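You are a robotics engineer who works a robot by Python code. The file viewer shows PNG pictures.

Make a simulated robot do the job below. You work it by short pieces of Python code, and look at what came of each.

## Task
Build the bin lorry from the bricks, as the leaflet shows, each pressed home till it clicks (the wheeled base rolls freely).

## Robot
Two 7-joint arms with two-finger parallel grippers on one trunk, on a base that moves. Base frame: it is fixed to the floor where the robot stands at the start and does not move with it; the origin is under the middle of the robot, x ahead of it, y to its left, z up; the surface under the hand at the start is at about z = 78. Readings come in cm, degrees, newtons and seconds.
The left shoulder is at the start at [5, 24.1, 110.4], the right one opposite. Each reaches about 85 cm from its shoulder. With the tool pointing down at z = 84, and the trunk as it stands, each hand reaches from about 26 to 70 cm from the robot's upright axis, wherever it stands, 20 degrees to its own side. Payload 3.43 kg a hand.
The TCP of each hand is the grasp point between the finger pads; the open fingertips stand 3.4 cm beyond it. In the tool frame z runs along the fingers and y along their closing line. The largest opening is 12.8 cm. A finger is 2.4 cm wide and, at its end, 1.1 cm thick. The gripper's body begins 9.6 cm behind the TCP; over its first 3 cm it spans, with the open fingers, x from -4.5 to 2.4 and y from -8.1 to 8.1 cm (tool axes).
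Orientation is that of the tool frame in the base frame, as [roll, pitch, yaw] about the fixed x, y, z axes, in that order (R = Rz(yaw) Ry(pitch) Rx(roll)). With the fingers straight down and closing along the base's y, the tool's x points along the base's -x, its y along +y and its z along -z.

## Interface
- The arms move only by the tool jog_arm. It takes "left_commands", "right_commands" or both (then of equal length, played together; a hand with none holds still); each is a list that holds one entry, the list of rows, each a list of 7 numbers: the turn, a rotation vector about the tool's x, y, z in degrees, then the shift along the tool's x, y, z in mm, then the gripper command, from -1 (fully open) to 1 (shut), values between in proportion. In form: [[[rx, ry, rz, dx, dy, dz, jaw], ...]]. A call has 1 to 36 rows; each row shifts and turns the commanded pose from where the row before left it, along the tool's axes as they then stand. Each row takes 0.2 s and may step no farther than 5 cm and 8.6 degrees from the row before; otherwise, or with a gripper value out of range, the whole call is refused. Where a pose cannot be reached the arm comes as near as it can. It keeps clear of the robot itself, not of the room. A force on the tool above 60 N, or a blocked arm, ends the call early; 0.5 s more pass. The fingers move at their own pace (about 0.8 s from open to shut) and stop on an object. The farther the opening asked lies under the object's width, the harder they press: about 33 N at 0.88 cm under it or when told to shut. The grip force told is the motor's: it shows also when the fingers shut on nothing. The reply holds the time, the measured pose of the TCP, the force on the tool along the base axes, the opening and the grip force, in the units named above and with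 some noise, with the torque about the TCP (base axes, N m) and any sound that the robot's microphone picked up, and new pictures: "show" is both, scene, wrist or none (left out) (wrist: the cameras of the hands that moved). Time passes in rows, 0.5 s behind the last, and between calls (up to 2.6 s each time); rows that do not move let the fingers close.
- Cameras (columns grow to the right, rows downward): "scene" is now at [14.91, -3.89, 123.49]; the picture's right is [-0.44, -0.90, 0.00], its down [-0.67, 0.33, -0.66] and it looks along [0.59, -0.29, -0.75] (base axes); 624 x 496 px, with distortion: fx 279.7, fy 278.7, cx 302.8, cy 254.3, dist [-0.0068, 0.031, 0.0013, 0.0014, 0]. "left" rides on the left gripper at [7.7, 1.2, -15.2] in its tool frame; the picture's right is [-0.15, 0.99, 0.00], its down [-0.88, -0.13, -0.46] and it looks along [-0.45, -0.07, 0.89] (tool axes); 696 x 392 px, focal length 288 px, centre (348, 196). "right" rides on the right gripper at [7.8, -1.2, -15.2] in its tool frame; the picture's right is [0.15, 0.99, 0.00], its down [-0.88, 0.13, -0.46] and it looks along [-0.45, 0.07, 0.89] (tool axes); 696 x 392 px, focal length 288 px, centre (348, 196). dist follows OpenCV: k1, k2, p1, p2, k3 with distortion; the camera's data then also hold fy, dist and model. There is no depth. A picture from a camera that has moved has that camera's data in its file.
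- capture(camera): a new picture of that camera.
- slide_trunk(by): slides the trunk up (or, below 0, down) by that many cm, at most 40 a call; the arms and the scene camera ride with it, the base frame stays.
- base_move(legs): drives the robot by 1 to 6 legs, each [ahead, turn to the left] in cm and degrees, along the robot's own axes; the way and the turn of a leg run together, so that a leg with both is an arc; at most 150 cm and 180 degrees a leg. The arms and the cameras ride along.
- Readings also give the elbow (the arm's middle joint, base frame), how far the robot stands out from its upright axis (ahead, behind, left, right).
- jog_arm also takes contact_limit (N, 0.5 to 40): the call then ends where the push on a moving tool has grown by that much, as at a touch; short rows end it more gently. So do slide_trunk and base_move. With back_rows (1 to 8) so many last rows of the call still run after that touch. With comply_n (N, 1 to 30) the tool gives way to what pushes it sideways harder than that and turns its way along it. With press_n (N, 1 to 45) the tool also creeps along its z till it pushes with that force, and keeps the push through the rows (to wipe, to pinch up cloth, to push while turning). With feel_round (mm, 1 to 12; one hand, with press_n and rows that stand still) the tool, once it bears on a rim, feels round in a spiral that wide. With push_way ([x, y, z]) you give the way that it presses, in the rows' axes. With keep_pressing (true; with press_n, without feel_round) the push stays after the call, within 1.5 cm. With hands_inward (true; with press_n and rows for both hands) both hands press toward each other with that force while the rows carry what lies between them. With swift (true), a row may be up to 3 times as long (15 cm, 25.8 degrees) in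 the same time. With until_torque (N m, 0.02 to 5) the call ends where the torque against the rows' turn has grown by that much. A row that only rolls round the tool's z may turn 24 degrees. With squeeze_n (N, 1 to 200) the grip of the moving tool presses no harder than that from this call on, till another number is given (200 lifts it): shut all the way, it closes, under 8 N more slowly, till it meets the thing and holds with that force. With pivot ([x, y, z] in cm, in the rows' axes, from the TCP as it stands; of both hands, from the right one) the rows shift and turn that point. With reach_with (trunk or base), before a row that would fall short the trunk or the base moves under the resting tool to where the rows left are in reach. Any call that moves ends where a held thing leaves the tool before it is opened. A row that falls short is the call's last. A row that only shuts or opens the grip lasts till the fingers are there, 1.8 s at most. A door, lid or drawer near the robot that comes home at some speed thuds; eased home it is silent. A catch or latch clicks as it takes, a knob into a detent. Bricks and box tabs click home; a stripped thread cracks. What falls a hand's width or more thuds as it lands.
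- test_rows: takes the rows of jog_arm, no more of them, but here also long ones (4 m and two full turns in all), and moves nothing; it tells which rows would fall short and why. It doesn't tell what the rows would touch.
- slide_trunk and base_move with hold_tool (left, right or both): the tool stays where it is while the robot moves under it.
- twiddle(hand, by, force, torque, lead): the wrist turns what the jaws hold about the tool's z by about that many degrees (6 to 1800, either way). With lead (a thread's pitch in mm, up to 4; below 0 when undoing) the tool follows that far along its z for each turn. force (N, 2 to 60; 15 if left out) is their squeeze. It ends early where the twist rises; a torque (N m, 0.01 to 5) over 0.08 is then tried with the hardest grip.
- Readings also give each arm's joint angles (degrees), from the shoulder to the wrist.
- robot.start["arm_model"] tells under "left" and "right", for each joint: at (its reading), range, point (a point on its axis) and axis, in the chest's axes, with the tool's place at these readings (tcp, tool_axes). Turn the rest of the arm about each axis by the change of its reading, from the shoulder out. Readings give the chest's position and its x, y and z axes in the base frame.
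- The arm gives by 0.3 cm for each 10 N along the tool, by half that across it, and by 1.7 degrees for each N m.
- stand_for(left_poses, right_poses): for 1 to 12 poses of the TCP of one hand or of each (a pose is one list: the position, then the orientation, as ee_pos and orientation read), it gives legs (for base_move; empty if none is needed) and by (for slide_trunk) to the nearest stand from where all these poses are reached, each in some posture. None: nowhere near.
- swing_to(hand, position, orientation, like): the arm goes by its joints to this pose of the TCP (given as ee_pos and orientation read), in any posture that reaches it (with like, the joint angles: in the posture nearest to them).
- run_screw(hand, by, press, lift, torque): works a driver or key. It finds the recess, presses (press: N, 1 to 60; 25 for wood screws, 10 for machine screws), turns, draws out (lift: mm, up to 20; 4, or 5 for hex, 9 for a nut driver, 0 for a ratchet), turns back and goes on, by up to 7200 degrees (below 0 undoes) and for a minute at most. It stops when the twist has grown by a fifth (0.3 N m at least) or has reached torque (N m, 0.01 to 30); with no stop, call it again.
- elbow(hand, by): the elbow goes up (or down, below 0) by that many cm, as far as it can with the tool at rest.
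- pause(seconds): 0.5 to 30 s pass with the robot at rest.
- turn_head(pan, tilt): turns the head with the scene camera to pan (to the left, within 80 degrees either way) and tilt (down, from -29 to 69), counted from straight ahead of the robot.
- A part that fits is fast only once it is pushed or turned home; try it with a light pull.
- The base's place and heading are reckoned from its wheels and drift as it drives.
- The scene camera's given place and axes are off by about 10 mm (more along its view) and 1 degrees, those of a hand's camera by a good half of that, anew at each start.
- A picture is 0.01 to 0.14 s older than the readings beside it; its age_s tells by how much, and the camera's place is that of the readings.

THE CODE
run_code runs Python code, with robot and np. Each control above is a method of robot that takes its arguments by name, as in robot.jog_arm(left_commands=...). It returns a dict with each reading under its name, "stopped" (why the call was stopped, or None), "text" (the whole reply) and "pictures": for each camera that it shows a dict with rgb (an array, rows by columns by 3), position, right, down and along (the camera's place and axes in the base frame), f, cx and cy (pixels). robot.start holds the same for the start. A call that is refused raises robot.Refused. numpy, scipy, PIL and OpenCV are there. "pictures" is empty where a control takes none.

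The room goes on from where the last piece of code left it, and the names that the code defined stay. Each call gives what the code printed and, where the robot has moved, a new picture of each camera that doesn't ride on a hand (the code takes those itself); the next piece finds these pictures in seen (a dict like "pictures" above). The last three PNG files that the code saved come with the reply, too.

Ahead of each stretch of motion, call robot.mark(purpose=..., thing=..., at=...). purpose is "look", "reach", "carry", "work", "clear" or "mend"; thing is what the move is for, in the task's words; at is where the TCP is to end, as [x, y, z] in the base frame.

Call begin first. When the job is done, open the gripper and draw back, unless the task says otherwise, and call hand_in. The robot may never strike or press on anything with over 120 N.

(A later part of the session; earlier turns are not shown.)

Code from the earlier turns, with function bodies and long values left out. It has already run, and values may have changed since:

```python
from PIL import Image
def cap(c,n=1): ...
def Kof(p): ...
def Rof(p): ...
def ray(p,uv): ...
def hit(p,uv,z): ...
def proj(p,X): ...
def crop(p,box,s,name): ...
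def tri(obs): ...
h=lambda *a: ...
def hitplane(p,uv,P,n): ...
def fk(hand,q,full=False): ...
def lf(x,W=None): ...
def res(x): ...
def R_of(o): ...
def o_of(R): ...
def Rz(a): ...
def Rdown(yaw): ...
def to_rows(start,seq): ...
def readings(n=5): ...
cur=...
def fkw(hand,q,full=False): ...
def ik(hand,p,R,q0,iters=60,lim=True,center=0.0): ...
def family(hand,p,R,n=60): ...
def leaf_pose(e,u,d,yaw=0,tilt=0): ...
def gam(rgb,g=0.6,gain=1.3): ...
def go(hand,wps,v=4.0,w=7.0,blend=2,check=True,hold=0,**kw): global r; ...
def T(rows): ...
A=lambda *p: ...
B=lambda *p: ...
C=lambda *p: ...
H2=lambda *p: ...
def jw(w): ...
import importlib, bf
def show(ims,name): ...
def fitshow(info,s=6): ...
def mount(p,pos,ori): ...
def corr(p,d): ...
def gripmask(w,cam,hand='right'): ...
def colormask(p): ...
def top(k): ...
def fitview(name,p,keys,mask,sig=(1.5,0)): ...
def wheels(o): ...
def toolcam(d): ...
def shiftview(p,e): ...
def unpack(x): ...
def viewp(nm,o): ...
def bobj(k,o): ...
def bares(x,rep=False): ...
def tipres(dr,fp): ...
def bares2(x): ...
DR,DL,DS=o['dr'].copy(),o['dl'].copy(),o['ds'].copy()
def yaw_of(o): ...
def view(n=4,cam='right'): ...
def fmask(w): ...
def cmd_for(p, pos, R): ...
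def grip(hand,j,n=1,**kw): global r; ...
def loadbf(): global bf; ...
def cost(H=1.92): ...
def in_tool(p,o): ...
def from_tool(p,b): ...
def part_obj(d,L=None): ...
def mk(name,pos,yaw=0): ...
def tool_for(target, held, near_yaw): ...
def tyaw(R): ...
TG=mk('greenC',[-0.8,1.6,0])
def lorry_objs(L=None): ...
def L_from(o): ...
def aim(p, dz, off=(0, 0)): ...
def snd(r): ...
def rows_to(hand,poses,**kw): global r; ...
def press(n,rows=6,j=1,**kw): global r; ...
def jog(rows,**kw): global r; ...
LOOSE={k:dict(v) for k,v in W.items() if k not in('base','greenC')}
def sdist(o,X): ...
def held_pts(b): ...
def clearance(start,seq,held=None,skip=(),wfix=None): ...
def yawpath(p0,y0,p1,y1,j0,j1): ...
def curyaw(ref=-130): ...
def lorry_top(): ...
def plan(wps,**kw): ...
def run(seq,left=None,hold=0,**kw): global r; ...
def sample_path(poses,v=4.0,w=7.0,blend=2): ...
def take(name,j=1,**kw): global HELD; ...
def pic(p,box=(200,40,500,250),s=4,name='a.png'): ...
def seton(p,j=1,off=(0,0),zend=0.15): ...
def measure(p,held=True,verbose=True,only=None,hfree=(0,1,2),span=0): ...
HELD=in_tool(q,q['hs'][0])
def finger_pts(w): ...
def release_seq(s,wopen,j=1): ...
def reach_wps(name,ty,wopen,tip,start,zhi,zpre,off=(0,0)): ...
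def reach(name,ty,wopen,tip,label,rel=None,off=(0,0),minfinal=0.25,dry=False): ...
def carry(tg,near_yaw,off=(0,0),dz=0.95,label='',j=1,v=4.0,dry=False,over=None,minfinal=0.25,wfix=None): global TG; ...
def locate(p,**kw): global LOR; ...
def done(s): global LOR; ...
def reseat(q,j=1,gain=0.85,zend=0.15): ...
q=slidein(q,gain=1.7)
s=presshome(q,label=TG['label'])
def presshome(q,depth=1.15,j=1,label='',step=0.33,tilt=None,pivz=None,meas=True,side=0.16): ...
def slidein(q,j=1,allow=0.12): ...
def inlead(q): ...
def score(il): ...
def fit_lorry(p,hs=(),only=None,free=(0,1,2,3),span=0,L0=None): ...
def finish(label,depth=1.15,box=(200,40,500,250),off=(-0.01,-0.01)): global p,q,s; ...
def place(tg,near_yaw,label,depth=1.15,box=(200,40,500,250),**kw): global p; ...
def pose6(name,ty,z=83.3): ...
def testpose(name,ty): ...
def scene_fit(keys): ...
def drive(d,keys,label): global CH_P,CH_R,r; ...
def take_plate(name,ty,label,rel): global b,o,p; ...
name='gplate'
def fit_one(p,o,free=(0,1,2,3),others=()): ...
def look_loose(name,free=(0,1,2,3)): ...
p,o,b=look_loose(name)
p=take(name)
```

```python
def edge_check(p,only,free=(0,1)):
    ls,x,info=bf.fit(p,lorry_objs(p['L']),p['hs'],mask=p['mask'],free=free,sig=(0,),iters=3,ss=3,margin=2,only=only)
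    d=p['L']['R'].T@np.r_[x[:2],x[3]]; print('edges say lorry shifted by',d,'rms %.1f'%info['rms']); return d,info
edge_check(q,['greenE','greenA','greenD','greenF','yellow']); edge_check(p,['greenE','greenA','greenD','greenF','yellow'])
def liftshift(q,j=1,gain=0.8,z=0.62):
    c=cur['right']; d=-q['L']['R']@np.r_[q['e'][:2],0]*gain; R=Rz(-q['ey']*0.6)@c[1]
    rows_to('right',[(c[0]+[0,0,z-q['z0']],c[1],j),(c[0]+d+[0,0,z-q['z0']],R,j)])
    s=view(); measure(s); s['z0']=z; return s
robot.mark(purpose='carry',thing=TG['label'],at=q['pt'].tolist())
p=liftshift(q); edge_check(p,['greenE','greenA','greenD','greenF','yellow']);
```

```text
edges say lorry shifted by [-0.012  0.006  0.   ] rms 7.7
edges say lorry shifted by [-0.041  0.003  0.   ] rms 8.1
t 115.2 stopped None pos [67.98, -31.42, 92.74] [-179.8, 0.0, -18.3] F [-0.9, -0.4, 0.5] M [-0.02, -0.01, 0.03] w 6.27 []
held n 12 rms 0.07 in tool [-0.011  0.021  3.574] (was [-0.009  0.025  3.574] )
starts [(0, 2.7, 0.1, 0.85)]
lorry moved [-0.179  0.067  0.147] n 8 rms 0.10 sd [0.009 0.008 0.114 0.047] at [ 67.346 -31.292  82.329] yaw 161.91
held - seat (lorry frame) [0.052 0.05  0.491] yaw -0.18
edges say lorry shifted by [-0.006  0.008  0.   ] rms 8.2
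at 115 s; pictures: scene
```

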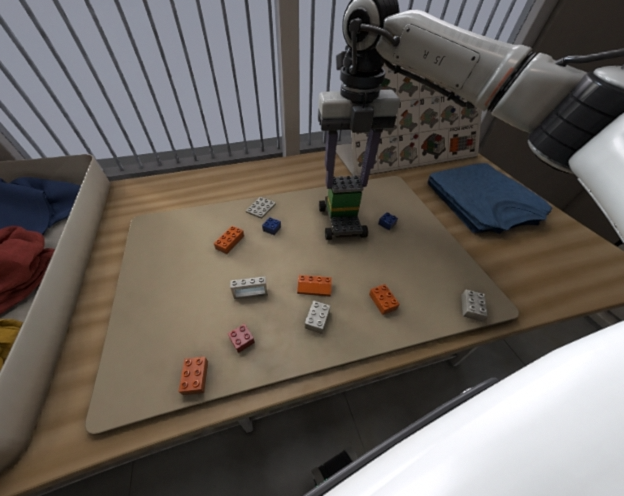

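```python
def lower(p,du,dv,j=1,zend=0.2):
    c=cur['right']; d=p['L']['R']@[du,dv,0]; z=p['e'][2]
    rows_to('right',[(c[0]+d,c[1],j),(c[0]+d+[0,0,0.38-z],c[1],j),(c[0]+d+[0,0,zend-z],c[1],j)])
    s=view(); measure(s,hfree=(0,1,2,3)); s['z0']=zend; return s
q=lower(p,-0.06,-0.025); edge_check(q,['greenE','greenA','greenD','greenF','yellow'])
assert inlead(q)
s=presshome(q,depth=1.85,label=TG['label']); pic(s,(220,20,480,280)); print(s['click'])
```

```text
t 116.1 stopped None pos [68.06, -31.43, 92.56] [-179.7, -0.1, -18.2] F [-0.4, -0.7, 2.1] M [-0.03, -0.02, 0.02] w 6.27 []
held n 12 rms 0.06 in tool [-0.021  0.022  3.595] (was [-0.009  0.025  3.574] )
starts [(0, 1.5, 0.22, 0.86), (2, 0.8, 0.29, 0.85), (3, -0.3, 0.47, 0.45), (4, 2.0, 0.16, 0.85)]
lorry moved [-0.193  0.152 -0.04 ] n 8 rms 0.16 sd [0.01  0.009 0.118 0.052] at [ 67.333 -31.378  82.141] yaw 161.97
held - seat (lorry frame) [-0.03   0.005  0.413] yaw -0.22
edges say lorry shifted by [-0.008 -0.003  0.   ] rms 6.9
Traceback (most recent call last):
  File "code72", line 7, in <module>
    assert inlead(q)
           ~~~~~~^^^
AssertionError
at 116 s; pictures: scene
```

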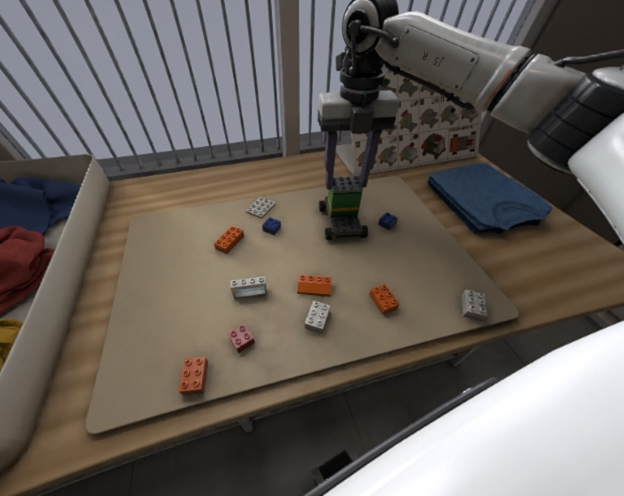

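```python
s=presshome(q,depth=1.85,label=TG['label']); pic(s,(220,20,480,280)); print(s['click'])
```

```text
t 117.8 stopped None pos [68.32, -31.4, 92.1] [-179.7, 0.0, -18.1] F [-0.1, -1.5, 29.2] M [-0.13, -0.11, -0.01] w 6.28 ['heard: click']
held n 12 rms 0.07 in tool [-0.024  0.022  3.579] (was [-0.009  0.025  3.574] )
starts [(1, 1.5, 0.4, 0.85), (2, -5.4, 0.61, 0.78), (3, -0.6, 0.43, 0.44), (4, 2.7, 0.09, 0.84)]
lorry moved [-0.301 -0.082  0.024] n 8 rms 0.09 sd [0.008 0.008 0.103 0.045] at [ 67.509 -31.189  82.205] yaw 161.89
held - seat (lorry frame) [-0.022  0.024  0.002] yaw -0.02
lean [ 0.327 -0.085 -0.   ]
True
at 118 s; pictures: scene, a.png
```

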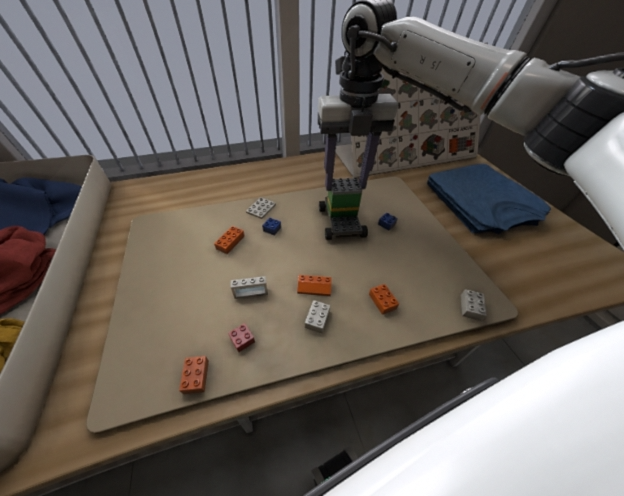

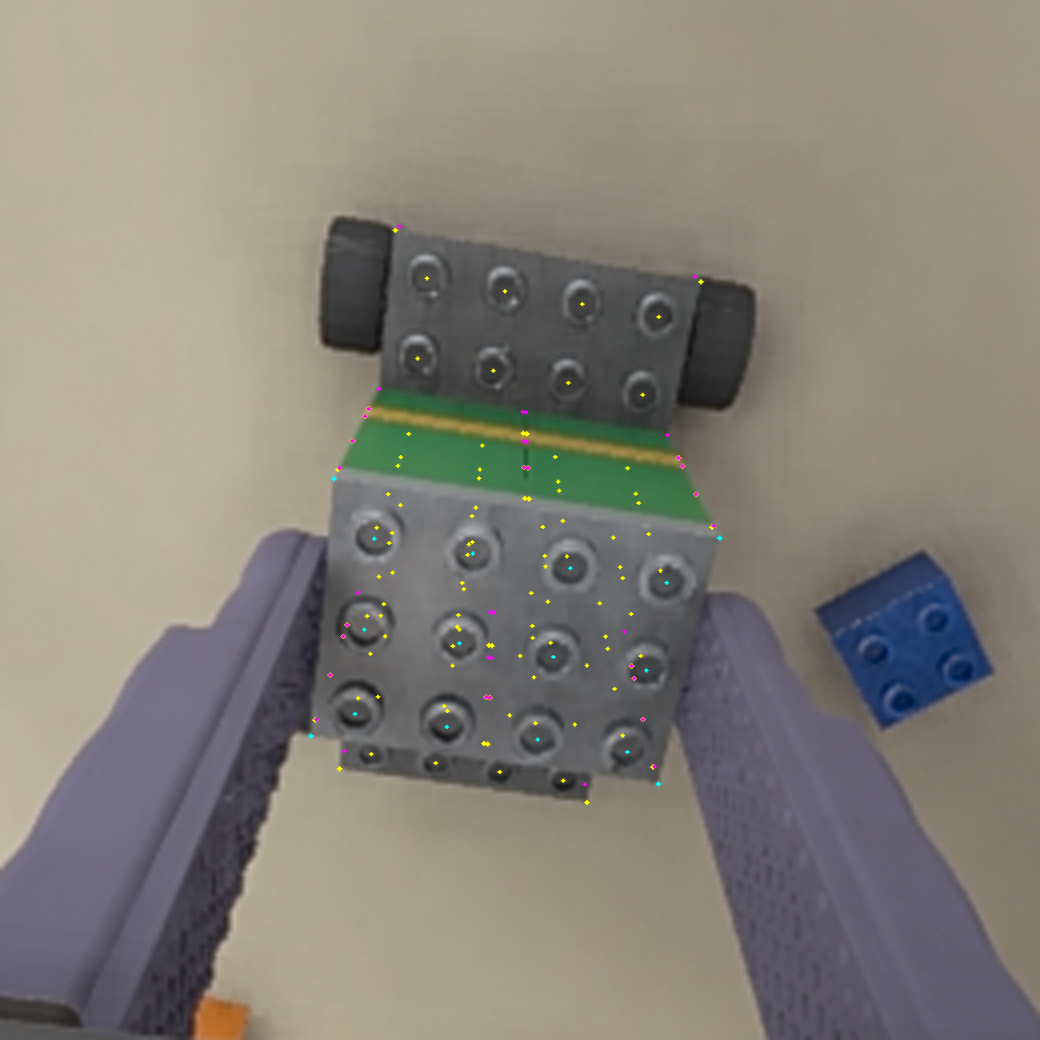

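```python
done(s)
name='orangeB'
# tool yaw -198: the camera side (+x of the tool) points along the brick's +x
p,o,b=reach(name,yaw_of(LOOSE[name])-180,4.6,1.0,'orange brick (step 7, first)',rel=release_seq(s,7.4),off=(-0.85,0))
assert abs(b['t'][0]-0.85)<0.3 and abs(b['t'][1])<0.4 and b['t'][2]>4.22
p=take(name)
Image.fromarray(bf.overlay(p,[from_tool(p,HELD)],[250,70,450,240],5)).save('a.png')
```

```text
extra 1 travel (1.98, 'gplate') start [(0.46, 'gplate'), (0.67, 'gplate'), (1.98, 'gplate')] end [(2.23, 'orangeB'), (0.87, 'orangeB'), (0.7, 'orangeB'), (0.7, 'orangeB')]
rows 5 t 119.7 stopped None pos [67.76, -30.9, 94.71] err [-0.23  0.08 -0.28] [ 0.3 -0.1 -0.4] F [0.5, 0.0, 0.1] w 7.36 0.1 q [91.8, 44.9, -78.1, 70.4, -93.1, 102.6, 46.2] []
rows 16 t 123.1 stopped None pos [44.35, 7.13, 83.31] err [ 0.    0.11 -0.26] [ 0.1 -0.3 -0.3] F [-0.4, -0.2, 0.4] w 4.58 0.0 q [80.5, 4.8, -87.8, 102.3, -99.2, 93.2, 118.2] []
orangeB [45.086  6.831 78.91 ] yaw -17.9 n 6 rms 0.08 q 0.87 in tool [ 0.826 -0.041  4.471] yaw -0.44
grip 124.3 None [44.29, 6.98, 83.31] F [-0.6, -0.9, 0.3] w 3.05 33.0 []
orangeB [45.127  6.623 79.065] yaw -19.1 n 6 rms 0.10 q 0.87 in tool [0.869 0.054 4.363] yaw 0.71
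at 124 s; pictures: scene, a.png
```

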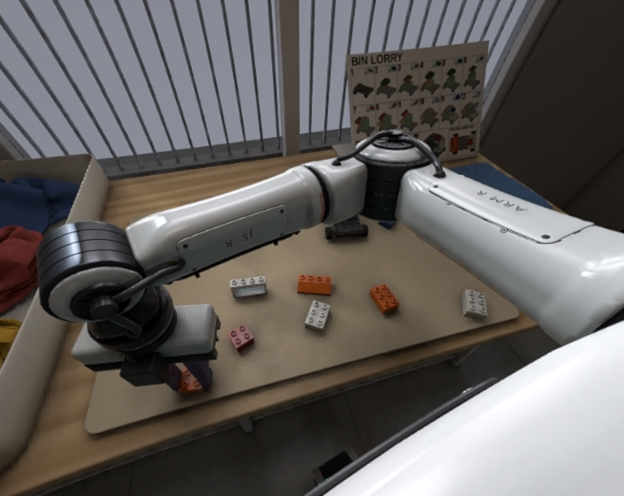

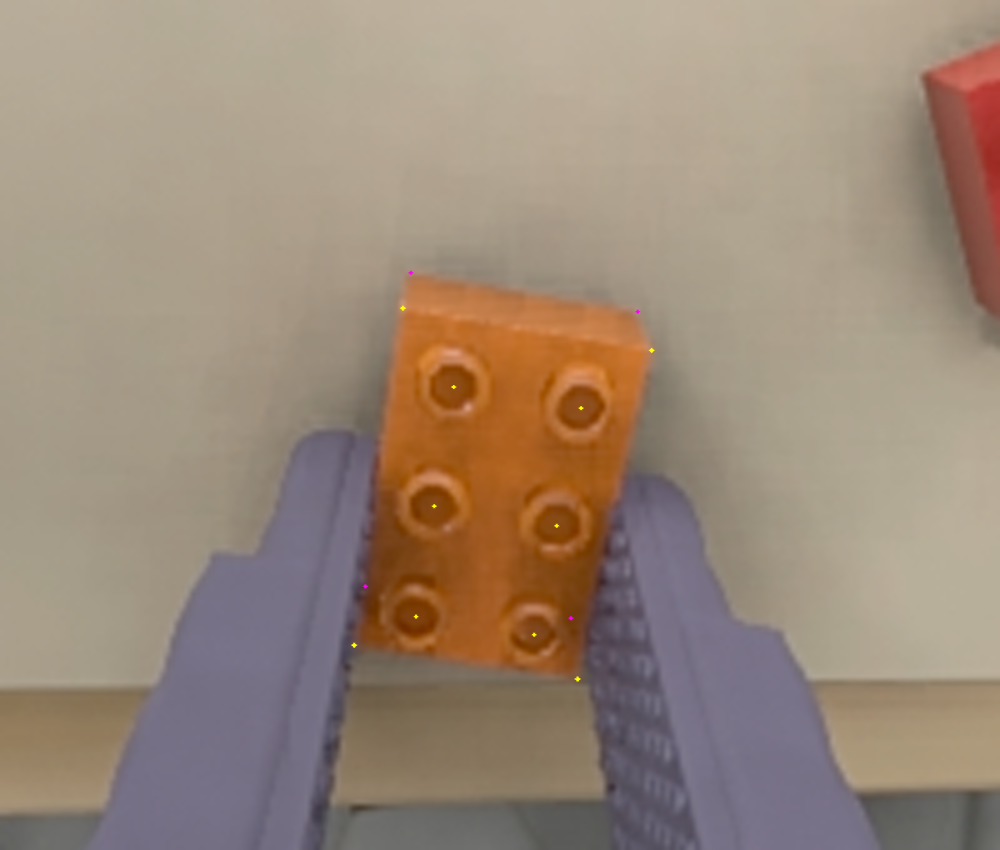

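```python
oo,x,info=bf.fit(p,[from_tool(p,HELD)],mask=p['mask'],free=(0,1,2,3),sig=(0,),iters=4); print(in_tool(p,oo[0])['t'],x)
HELD['t']=(HELD['t']+in_tool(p,oo[0])['t'])/2
p=carry(mk(name,[-5.6,-1.6,0]),-198,off=(-0.5,0),over=(-0.45,0),dz=1.1,label='orange brick (step 7, first)')
pic(p,(220,20,480,300))
```

```text
[0.799 0.062 4.554] [-0.068  0.015  0.181 -0.191  0.     0.   ]
extra 0 rows 20 travel (1.5, 'gplate') start [(4.41, 'red'), (4.13, 'red')] end [(0.95, 'gplate'), (0.8, 'gplate'), (0.98, 'greenA'), (0.84, 'greenD'), (0.62, 'greenB'), (0.54, 'greenB')]
rows 21 t 129.2 stopped None pos [72.75, -31.3, 87.58] err [-0.13 -0.09 -0.16] [ 0.3 -0.1 -0.4] F [0.6, 0.3, 0.8] w 3.06 32.7 q [86.0, 35.9, -79.6, 52.2, -97.3, 94.3, 36.3] []
held n 6 rms 0.15 in tool [0.827 0.062 4.459] (was [0.834 0.058 4.459] )
starts [(0, 2.1, 0.07, 0.91), (2, 2.1, 0.08, 0.91), (3, 0.7, 0.06, 0.72), (4, 2.1, 0.12, 0.91), (5, -0.0, 0.25, 0.72), (7, 0.3, 0.35, 0.62), (9, 0.2, 0.15, 0.56), (10, -0.4, 0.55, 0.57)]
lorry moved [-0.104  0.208  0.103] n 5 rms 0.07 sd [0.015 0.004 0.106 0.02 ] at [ 67.4   -31.373  82.285] yaw 161.95
held - seat (lorry frame) [-0.319  0.025  0.892] yaw -0.22
at 129 s; pictures: scene, a.png
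```

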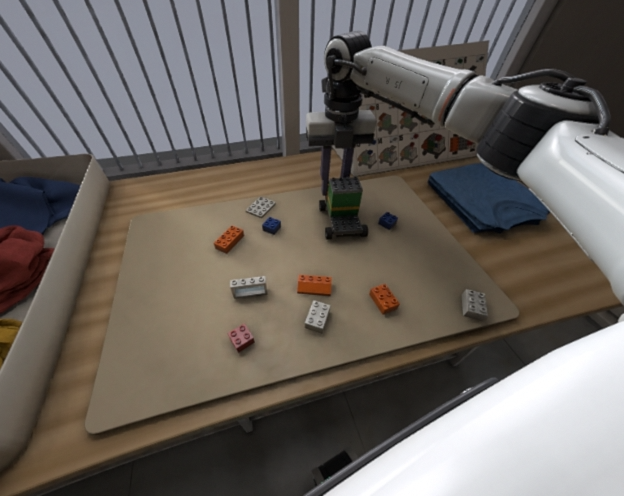

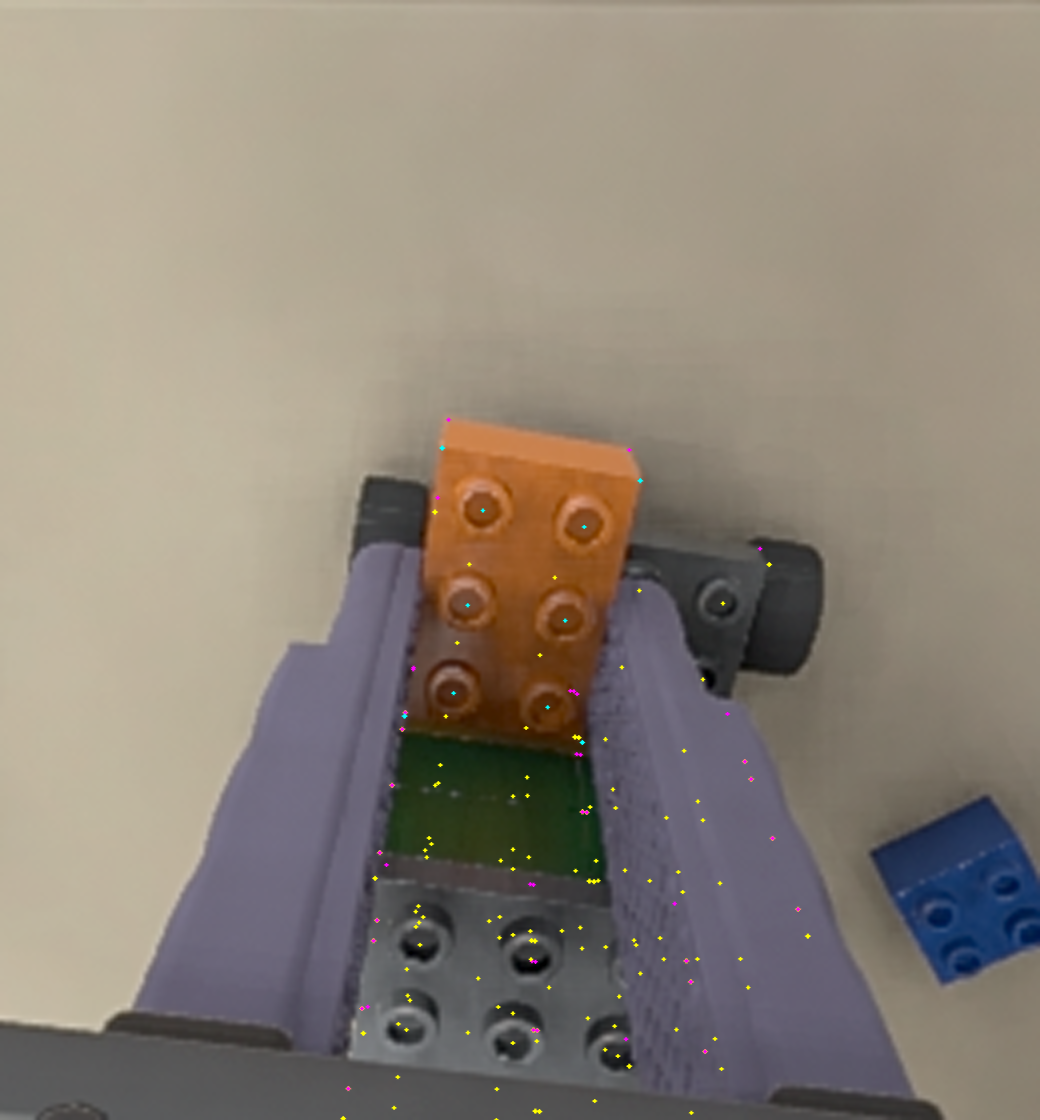

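```python
hs,x,ih=bf.stud_pose(p,p['hs'],mask=p['mask'],free=(0,1,2,3,4,5)); print(x,ih['rms'],ih['sd'])
oo,x,info=bf.fit(p,p['hs'],lorry_objs(p['L']),mask=p['mask'],free=(0,1,2,3,4,5),sig=(0,),iters=4); print(x,info['sd'])
def seton(p,j=1,off=(0,0),zend=0.15):
    z=p['e'][2]; z1=max(0.62,min(z,0.62+0.5*(z-0.62))); ps=[]
    if np.abs(p['e'][:2]).max()>0.25:
        o=np.array(off)+(p['e'][:2]-off)*0.3; ps.append((*aim(p,(z+z1)/2,o),j))
    zs=[z1]+[v for v in np.arange(z1-0.35,0.55,-0.35)]+[0.52,0.35,zend]
    rows_to('right',ps+[(*aim(p,dz,off),j) for dz in zs])
    q=view(); measure(q,hfree=(0,1,2),verbose=True); q['z0']=zend; q['base']=p; return q
q=seton(p,off=(0.0,0.01),zend=0.2); pic(q,(220,20,480,300))
```

```text
[ 0.081 -0.003 -0.098  0.199  1.331 -0.815] 0.039709224665103286 [0.028 0.006 0.136 0.062 0.636 0.612]
[ 0.041 -0.002  0.074  0.128  0.555  0.549] [0.004 0.002 0.068 0.014 0.188 0.159]
t 130.4 stopped None pos [72.46, -31.06, 86.93] [-179.9, 0.0, -17.3] F [-0.8, -0.5, 1.9] M [-0.03, -0.08, -0.01] w 3.06 []
held n 6 rms 0.16 in tool [0.825 0.061 4.459] (was [0.834 0.058 4.459] )
starts [(0, 0.4, 0.17, 0.9), (1, 1.2, 0.01, 0.91), (2, 0.2, 0.37, 0.66), (3, 0.9, 0.08, 0.78), (4, 1.2, 0.04, 0.9), (5, -0.5, 0.28, 0.56), (6, 1.0, 0.15, 0.82), (7, -0.6, 0.74, 0.58), (8, 0.6, 0.16, 0.66), (9, -0.2, 0.22, 0.57), (10, -0.9, 0.53, 0.44)]
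lorry moved [ 0.086 -0.165 -0.08 ] n 3 rms 0.04 sd [0.016 0.006 0.126 0.022] at [ 67.37  -31.189  82.101] yaw 162.05
held - seat (lorry frame) [-0.017 -0.069  0.374] yaw 0.01
at 130 s; pictures: scene, a.png
```

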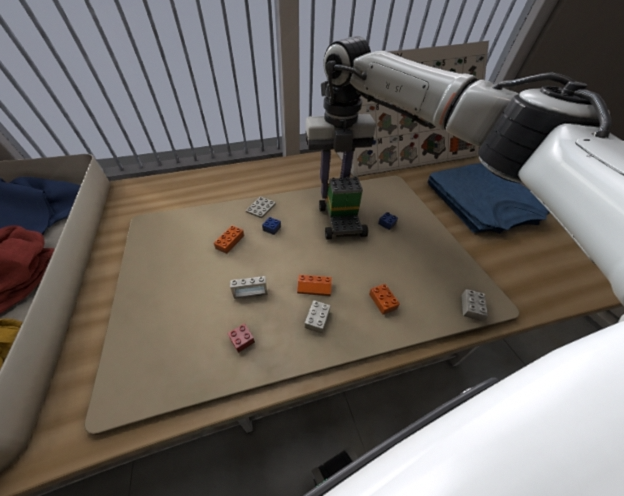

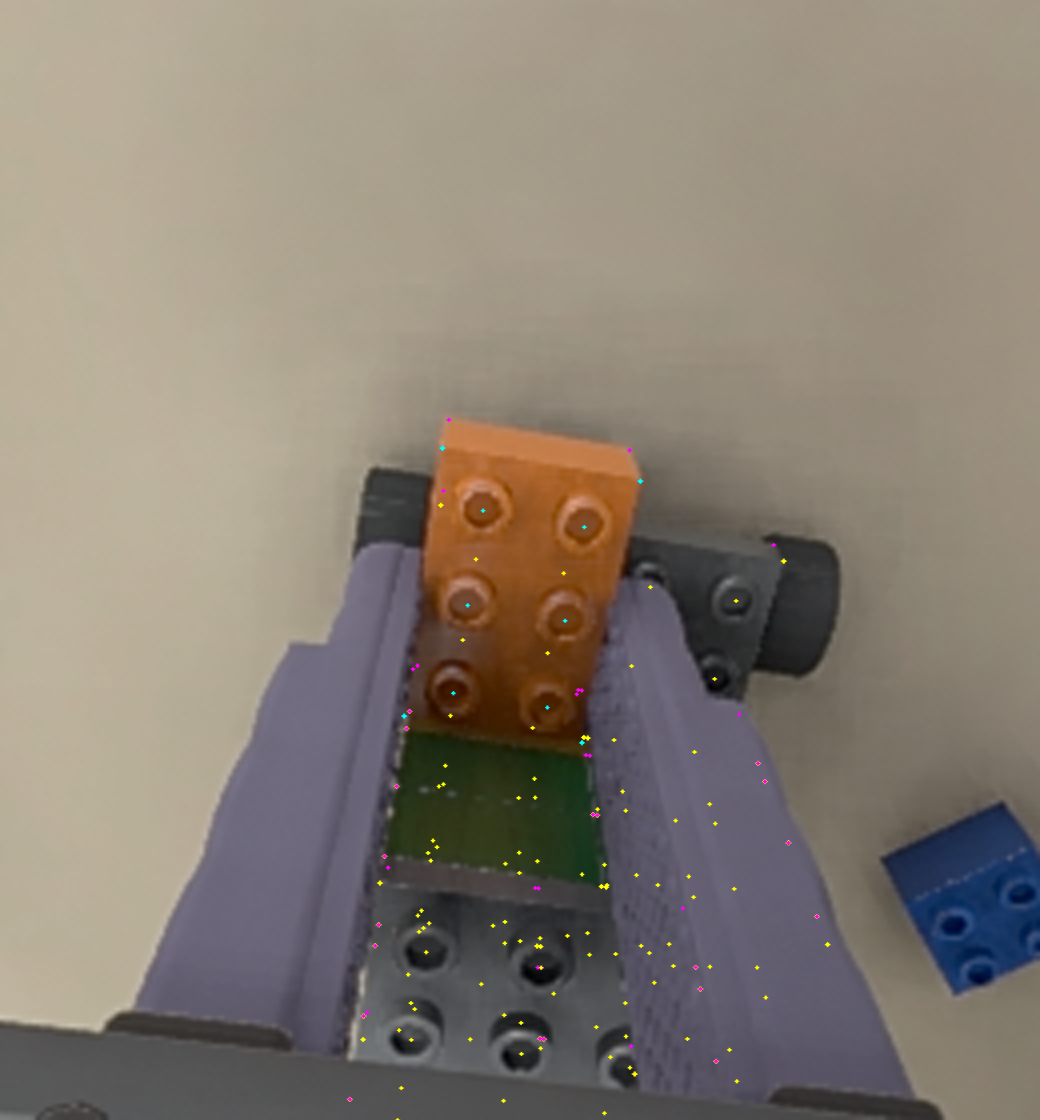

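```python
c=cur['right']; d=q['L']['R']@[0,0.13,0]
rows_to('right',[(c[0]+d*.5-[0,0,.03],c[1],1),(c[0]+d-[0,0,.06],c[1],1)])
q2=view(); measure(q2); q2['z0']=0.14; pic(q2,(220,20,480,300))
```

```text
t 130.9 stopped None pos [72.46, -31.06, 86.93] [-179.7, -0.2, -17.3] F [0.8, -1.0, 3.4] M [-0.07, -0.02, 0.02] w 3.06 []
held n 6 rms 0.16 in tool [0.827 0.061 4.459] (was [0.834 0.058 4.459] )
starts [(0, 1.1, 0.15, 0.9), (1, 1.2, 0.03, 0.9), (2, -0.9, 0.83, 0.66), (3, 0.3, 0.2, 0.78), (4, 1.2, 0.04, 0.89), (5, 0.1, 0.11, 0.54), (6, 0.9, 0.19, 0.8), (7, -0.9, 1.12, 0.53), (8, -0.1, 0.23, 0.66), (9, -0.2, 0.2, 0.58), (10, -0.9, 0.34, 0.53)]
lorry moved [ 0.081 -0.158 -0.083] n 3 rms 0.03 sd [0.016 0.006 0.124 0.022] at [ 67.372 -31.197  82.098] yaw 162.15
held - seat (lorry frame) [-0.024 -0.063  0.378] yaw -0.06
at 131 s; pictures: scene, a.png
```

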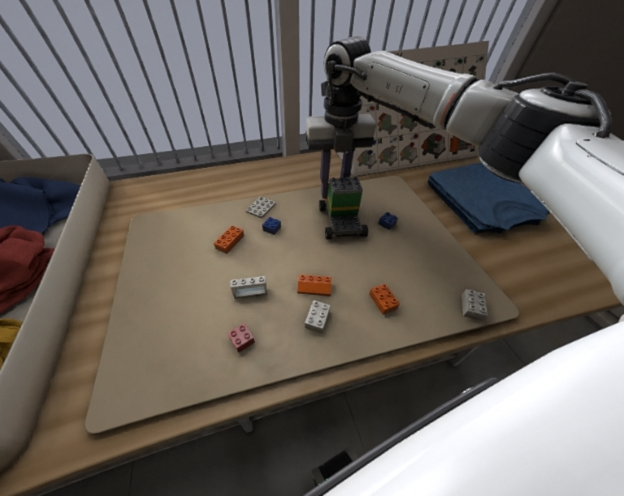

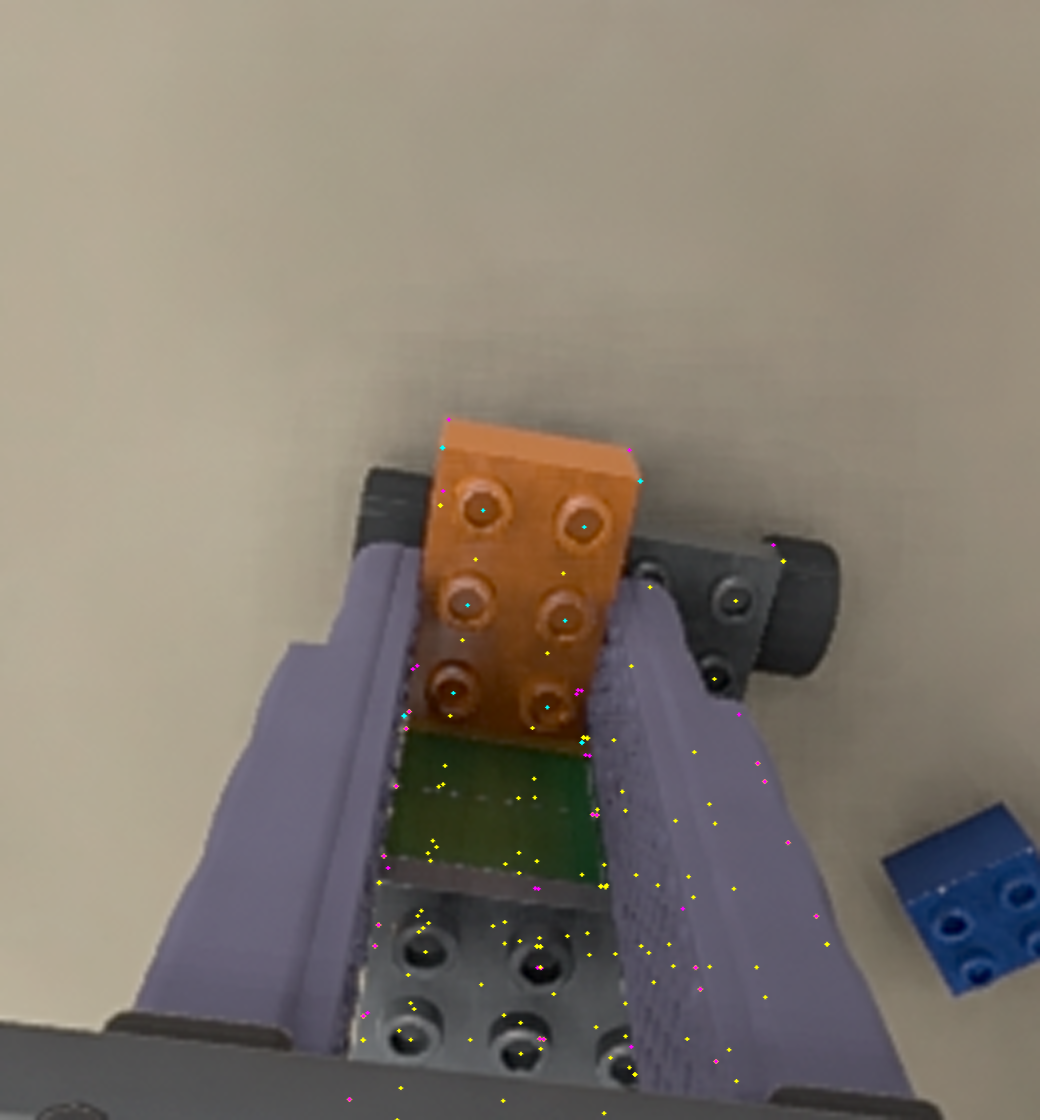

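```python
s=presshome(q2,depth=0.8,label=TG['label'],side=0.14,step=0.25); pic(s,(220,20,480,300)); print(s['click'])
```

```text
t 131.9 stopped None pos [72.53, -31.2, 86.98] [-179.8, -0.3, -17.3] F [0.6, 1.7, 17.8] M [-0.09, 0.07, -0.03] w 3.06 []
held n 6 rms 0.08 in tool [0.9   0.036 4.276] (was [0.834 0.058 4.459] )
starts [(0, 1.2, 0.04, 0.9), (1, 1.2, 0.04, 0.9), (2, 1.1, 0.14, 0.91), (3, 0.4, 0.22, 0.81), (4, -0.6, 0.3, 0.66), (5, 0.0, 0.33, 0.83), (6, 0.4, 0.21, 0.81), (7, 1.2, 0.05, 0.9), (8, 0.2, 0.45, 0.9), (9, -0.5, 0.38, 0.57), (10, -0.8, 0.75, 0.45)]
lorry moved [-0.063  0.043  0.058] n 3 rms 0.04 sd [0.016 0.006 0.124 0.022] at [ 67.447 -31.433  82.239] yaw 161.94
held - seat (lorry frame) [-0.072 -0.086  0.516] yaw 0.52
lean [-0.048 -0.227  0.   ]
False
at 132 s; pictures: scene, a.png
```

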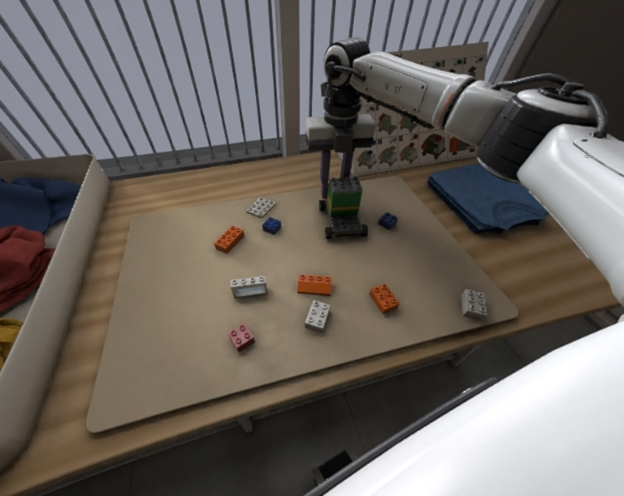

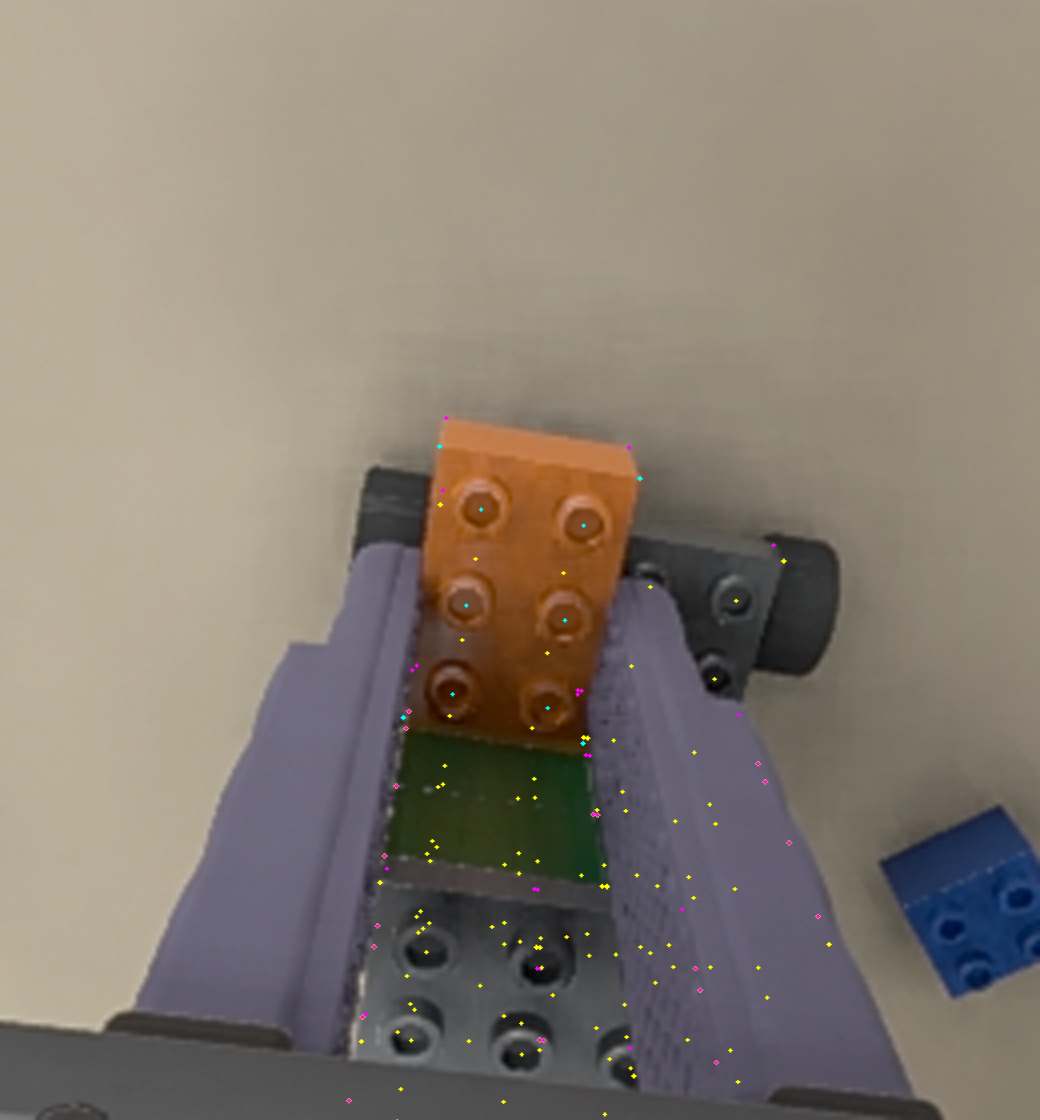

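```python
robot.mark(purpose='mend',thing=TG['label']+': line it up on the studs',at=s['pt'].tolist())
HELD=in_tool(s,s['hs'][0]); ray_=HELD['t']-np.array(toolcam(DR)['position']); HELD['t']=HELD['t']+ray_/ray_[2]*(4.35-HELD['t'][2])
c0=q['cmd']; d=q['L']['R']@[0.06,0.07,0]; Rc=Rz(-0.35)@c0[1]; c=cur['right']
rows_to('right',[((c[0]+c0[0])/2,c[1],1),(c0[0]+d*.5+[0,0,0.15],c0[1],1),(c0[0]+d+[0,0,0.42],Rc,1)])
p=view(); measure(p); edge_check(p,['base','greenA','greenF','gplate'],free=(0,1)); pic(p,(220,20,480,300))
```

```text
t 133.0 stopped None pos [72.55, -31.23, 87.39] [179.9, 0.1, -17.7] F [-0.5, 0.3, 0.4] M [0.0, -0.01, 0.04] w 3.06 []
held n 6 rms 0.12 in tool [0.873 0.038 4.35 ] (was [0.874 0.041 4.35 ] )
starts [(0, 2.1, 0.07, 0.93), (1, 2.1, 0.06, 0.92), (2, -0.0, 0.28, 0.92), (3, 0.9, 0.08, 0.77), (4, 0.1, 0.18, 0.59), (5, -0.5, 0.49, 0.74), (6, 0.4, 0.21, 0.83), (7, 1.3, 0.48, 0.92), (8, 2.1, 0.08, 0.92), (9, 0.2, 0.12, 0.56), (10, -0.1, 0.29, 0.56)]
lorry moved [ 0.006  0.045 -0.018] n 5 rms 0.07 sd [0.013 0.004 0.093 0.017] at [ 67.38  -31.414  82.163] yaw 162.23
held - seat (lorry frame) [-0.052  0.015  0.716] yaw -0.17
edges say lorry shifted by [-0.001  0.002  0.   ] rms 10.5
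at 133 s; pictures: scene, a.png
```

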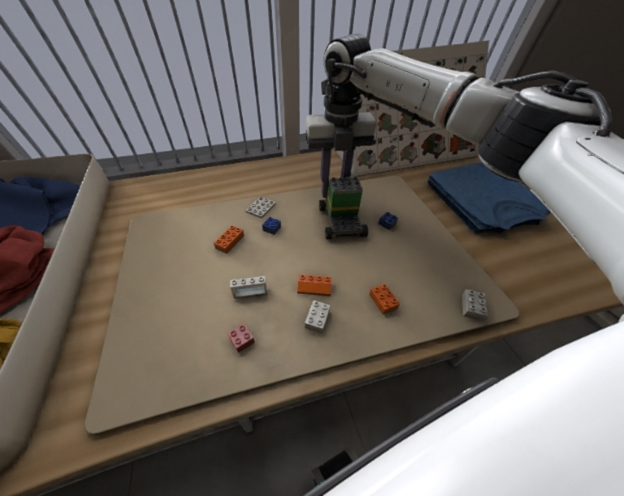

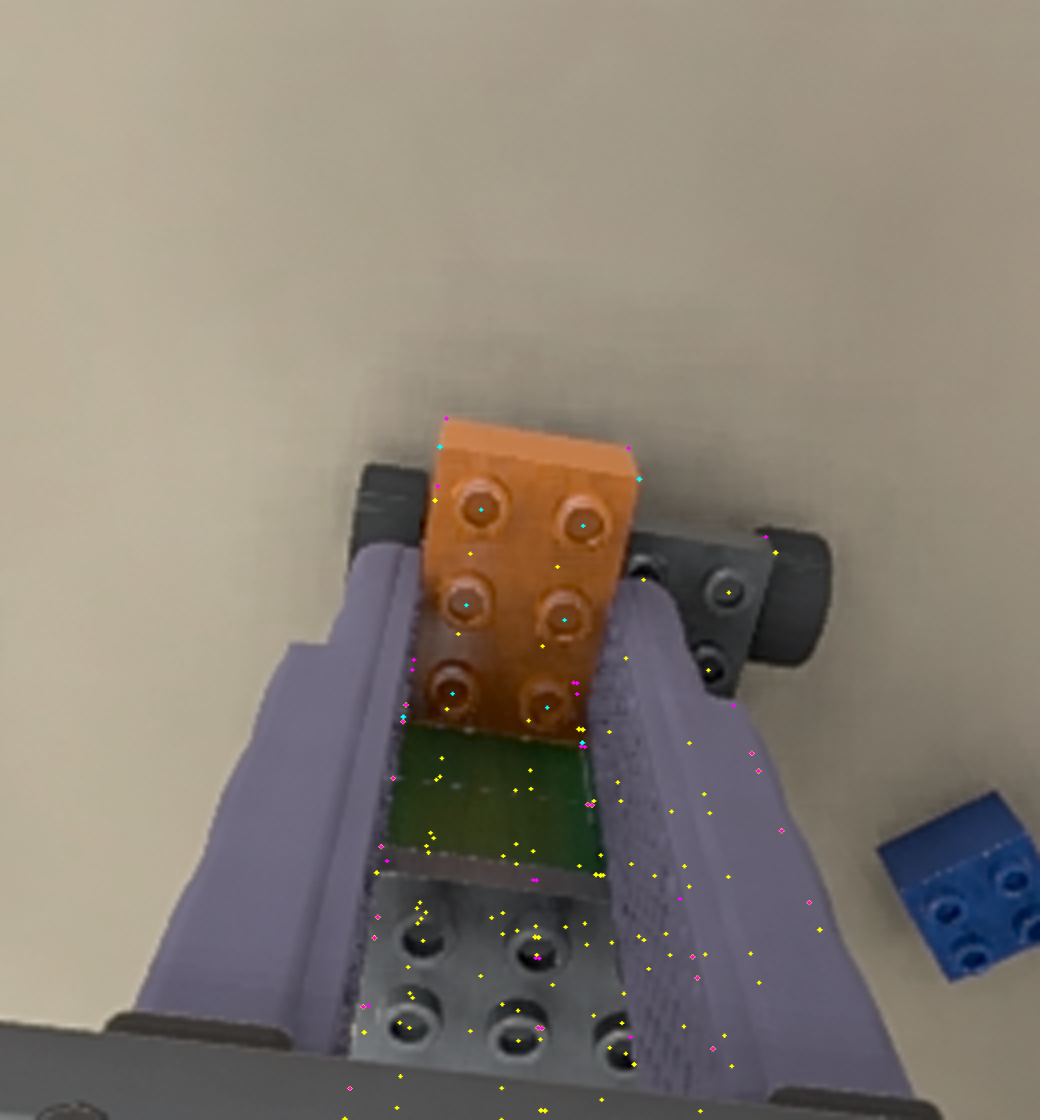

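```python
def lower(p,du,dv,j=1,zend=0.2,hfree=(0,1,2)):
    c=cur['right']; d=p['L']['R']@[du,dv,0]; z=p['e'][2]
    zs=([z-0.08] if z<0.8 else [(z+0.55)/2])+([0.52] if z>0.65 else [])+[0.36,zend]
    rows_to('right',[(c[0]+d+[0,0,v-z],c[1],j) for v in zs])
    s=view(); measure(s,hfree=hfree); s['z0']=zend; return s
q=lower(p,0.06,0.015); pic(q,(220,20,480,300))
assert inlead(q)
s=presshome(q,depth=0.8,label=TG['label'],side=0.05,step=0.25); pic(s,(220,20,480,300)); print(s['click'])
```

```text
t 133.9 stopped None pos [72.44, -31.12, 86.99] [179.9, 0.0, -17.7] F [0.6, -0.9, 1.3] M [-0.03, 0.01, -0.04] w 3.06 []
held n 6 rms 0.12 in tool [0.872 0.039 4.35 ] (was [0.874 0.041 4.35 ] )
starts [(0, 1.2, 0.05, 0.92), (1, 1.2, 0.05, 0.91), (2, 0.4, 0.27, 0.92), (3, 0.9, 0.12, 0.8), (4, -0.2, 0.42, 0.64), (5, -0.2, 0.43, 0.82), (6, 0.9, 0.12, 0.81), (7, -0.3, 0.31, 0.45), (8, -0.2, 0.36, 0.7), (9, -0.2, 0.28, 0.56), (10, -1.0, 0.58, 0.52)]
lorry moved [ 0.065 -0.044  0.017] n 3 rms 0.05 sd [0.016 0.006 0.125 0.022] at [ 67.352 -31.31   82.199] yaw 162.32
held - seat (lorry frame) [-0.022  0.012  0.384] yaw -0.28
t 134.9 stopped None pos [72.43, -31.11, 86.6] [-179.8, -0.1, -17.7] F [-0.5, -0.8, 12.9] M [0.01, 0.05, -0.01] w 3.06 ['heard: click']
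held n 6 rms 0.11 in tool [0.9   0.033 4.275] (was [0.874 0.041 4.35 ] )
starts [(0, 1.2, 0.13, 0.9), (1, 1.2, 0.12, 0.9), (2, 0.4, 0.27, 0.84), (3, -0.3, 0.22, 0.79), (4, -0.0, 0.31, 0.61), (5, 0.1, 0.25, 0.76), (6, 0.4, 0.23, 0.84), (7, -0.5, 0.51, 0.7), (8, 0.6, 0.1, 0.66), (9, -0.6, 0.46, 0.53), (10, -0.6, 0.74, 0.64)]
lorry moved [ 0.046  0.031 -0.021] n 3 rms 0.13 sd [0.018 0.009 0.139 0.024] at [ 67.347 -31.388  82.16 ] yaw 162.40
held - seat (lorry frame) [-0.07   0.001  0.128] yaw -0.28
lean [ 0.182 -0.16   0.   ]
True
at 135 s; pictures: scene, a.png
```

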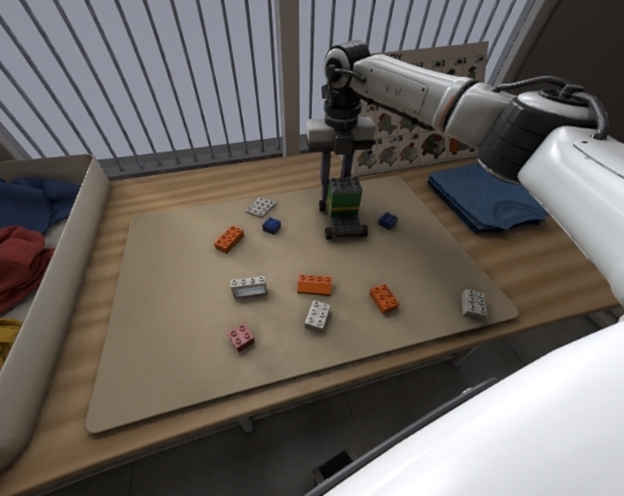

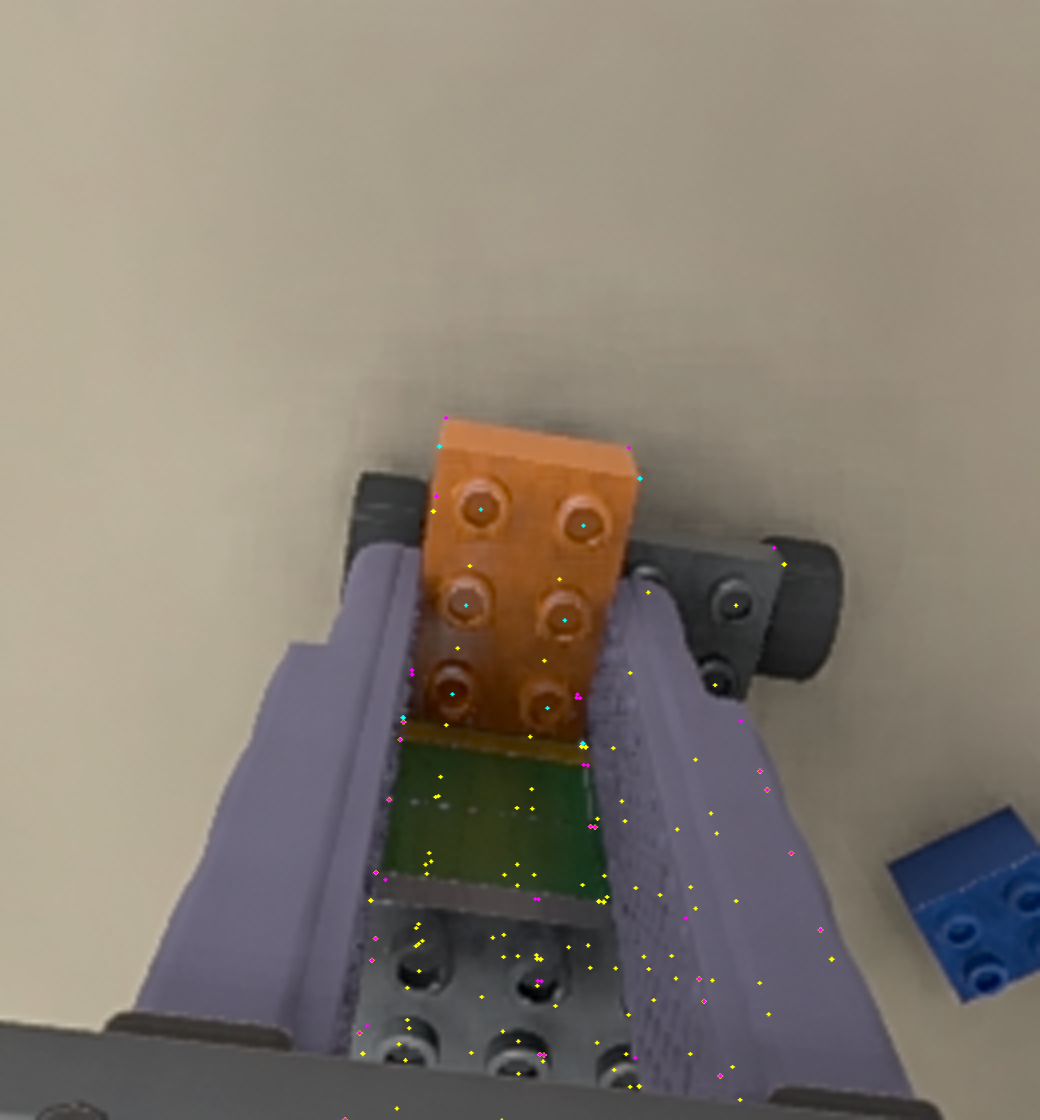

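```python
done(s)
name='orangeA'
rel=release_seq(s,4.2)
seq=reach(name,yaw_of(LOOSE[name])-180,3.2,2.85,'',rel=rel,off=(-0.8,0),dry=True)
print(clearance(rel[-1],seq[3:]))
```

```text
extra 0 travel (1.34, 'gplate') start [(0.33, 'orangeB'), (0.34, 'orangeB'), (0.54, 'gplate')] end [(4.04, 'orangeA'), (2.41, 'orangeA'), (0.99, 'orangeA'), (0.48, 'orangeA')]
[(0.33, 'orangeB'), (0.34, 'orangeB'), (0.54, 'gplate'), (0.45, 'gplate'), (1.34, 'gplate'), (1.96, 'gplate'), (1.88, 'gplate'), (3.52, 'gplate'), (6.72, 'gplate'), (6.48, 'orangeA'), (4.04, 'orangeA'), (2.41, 'orangeA'), (0.99, 'orangeA'), (0.48, 'orangeA')]
at 135 s; pictures: none, as the robot has not moved
```

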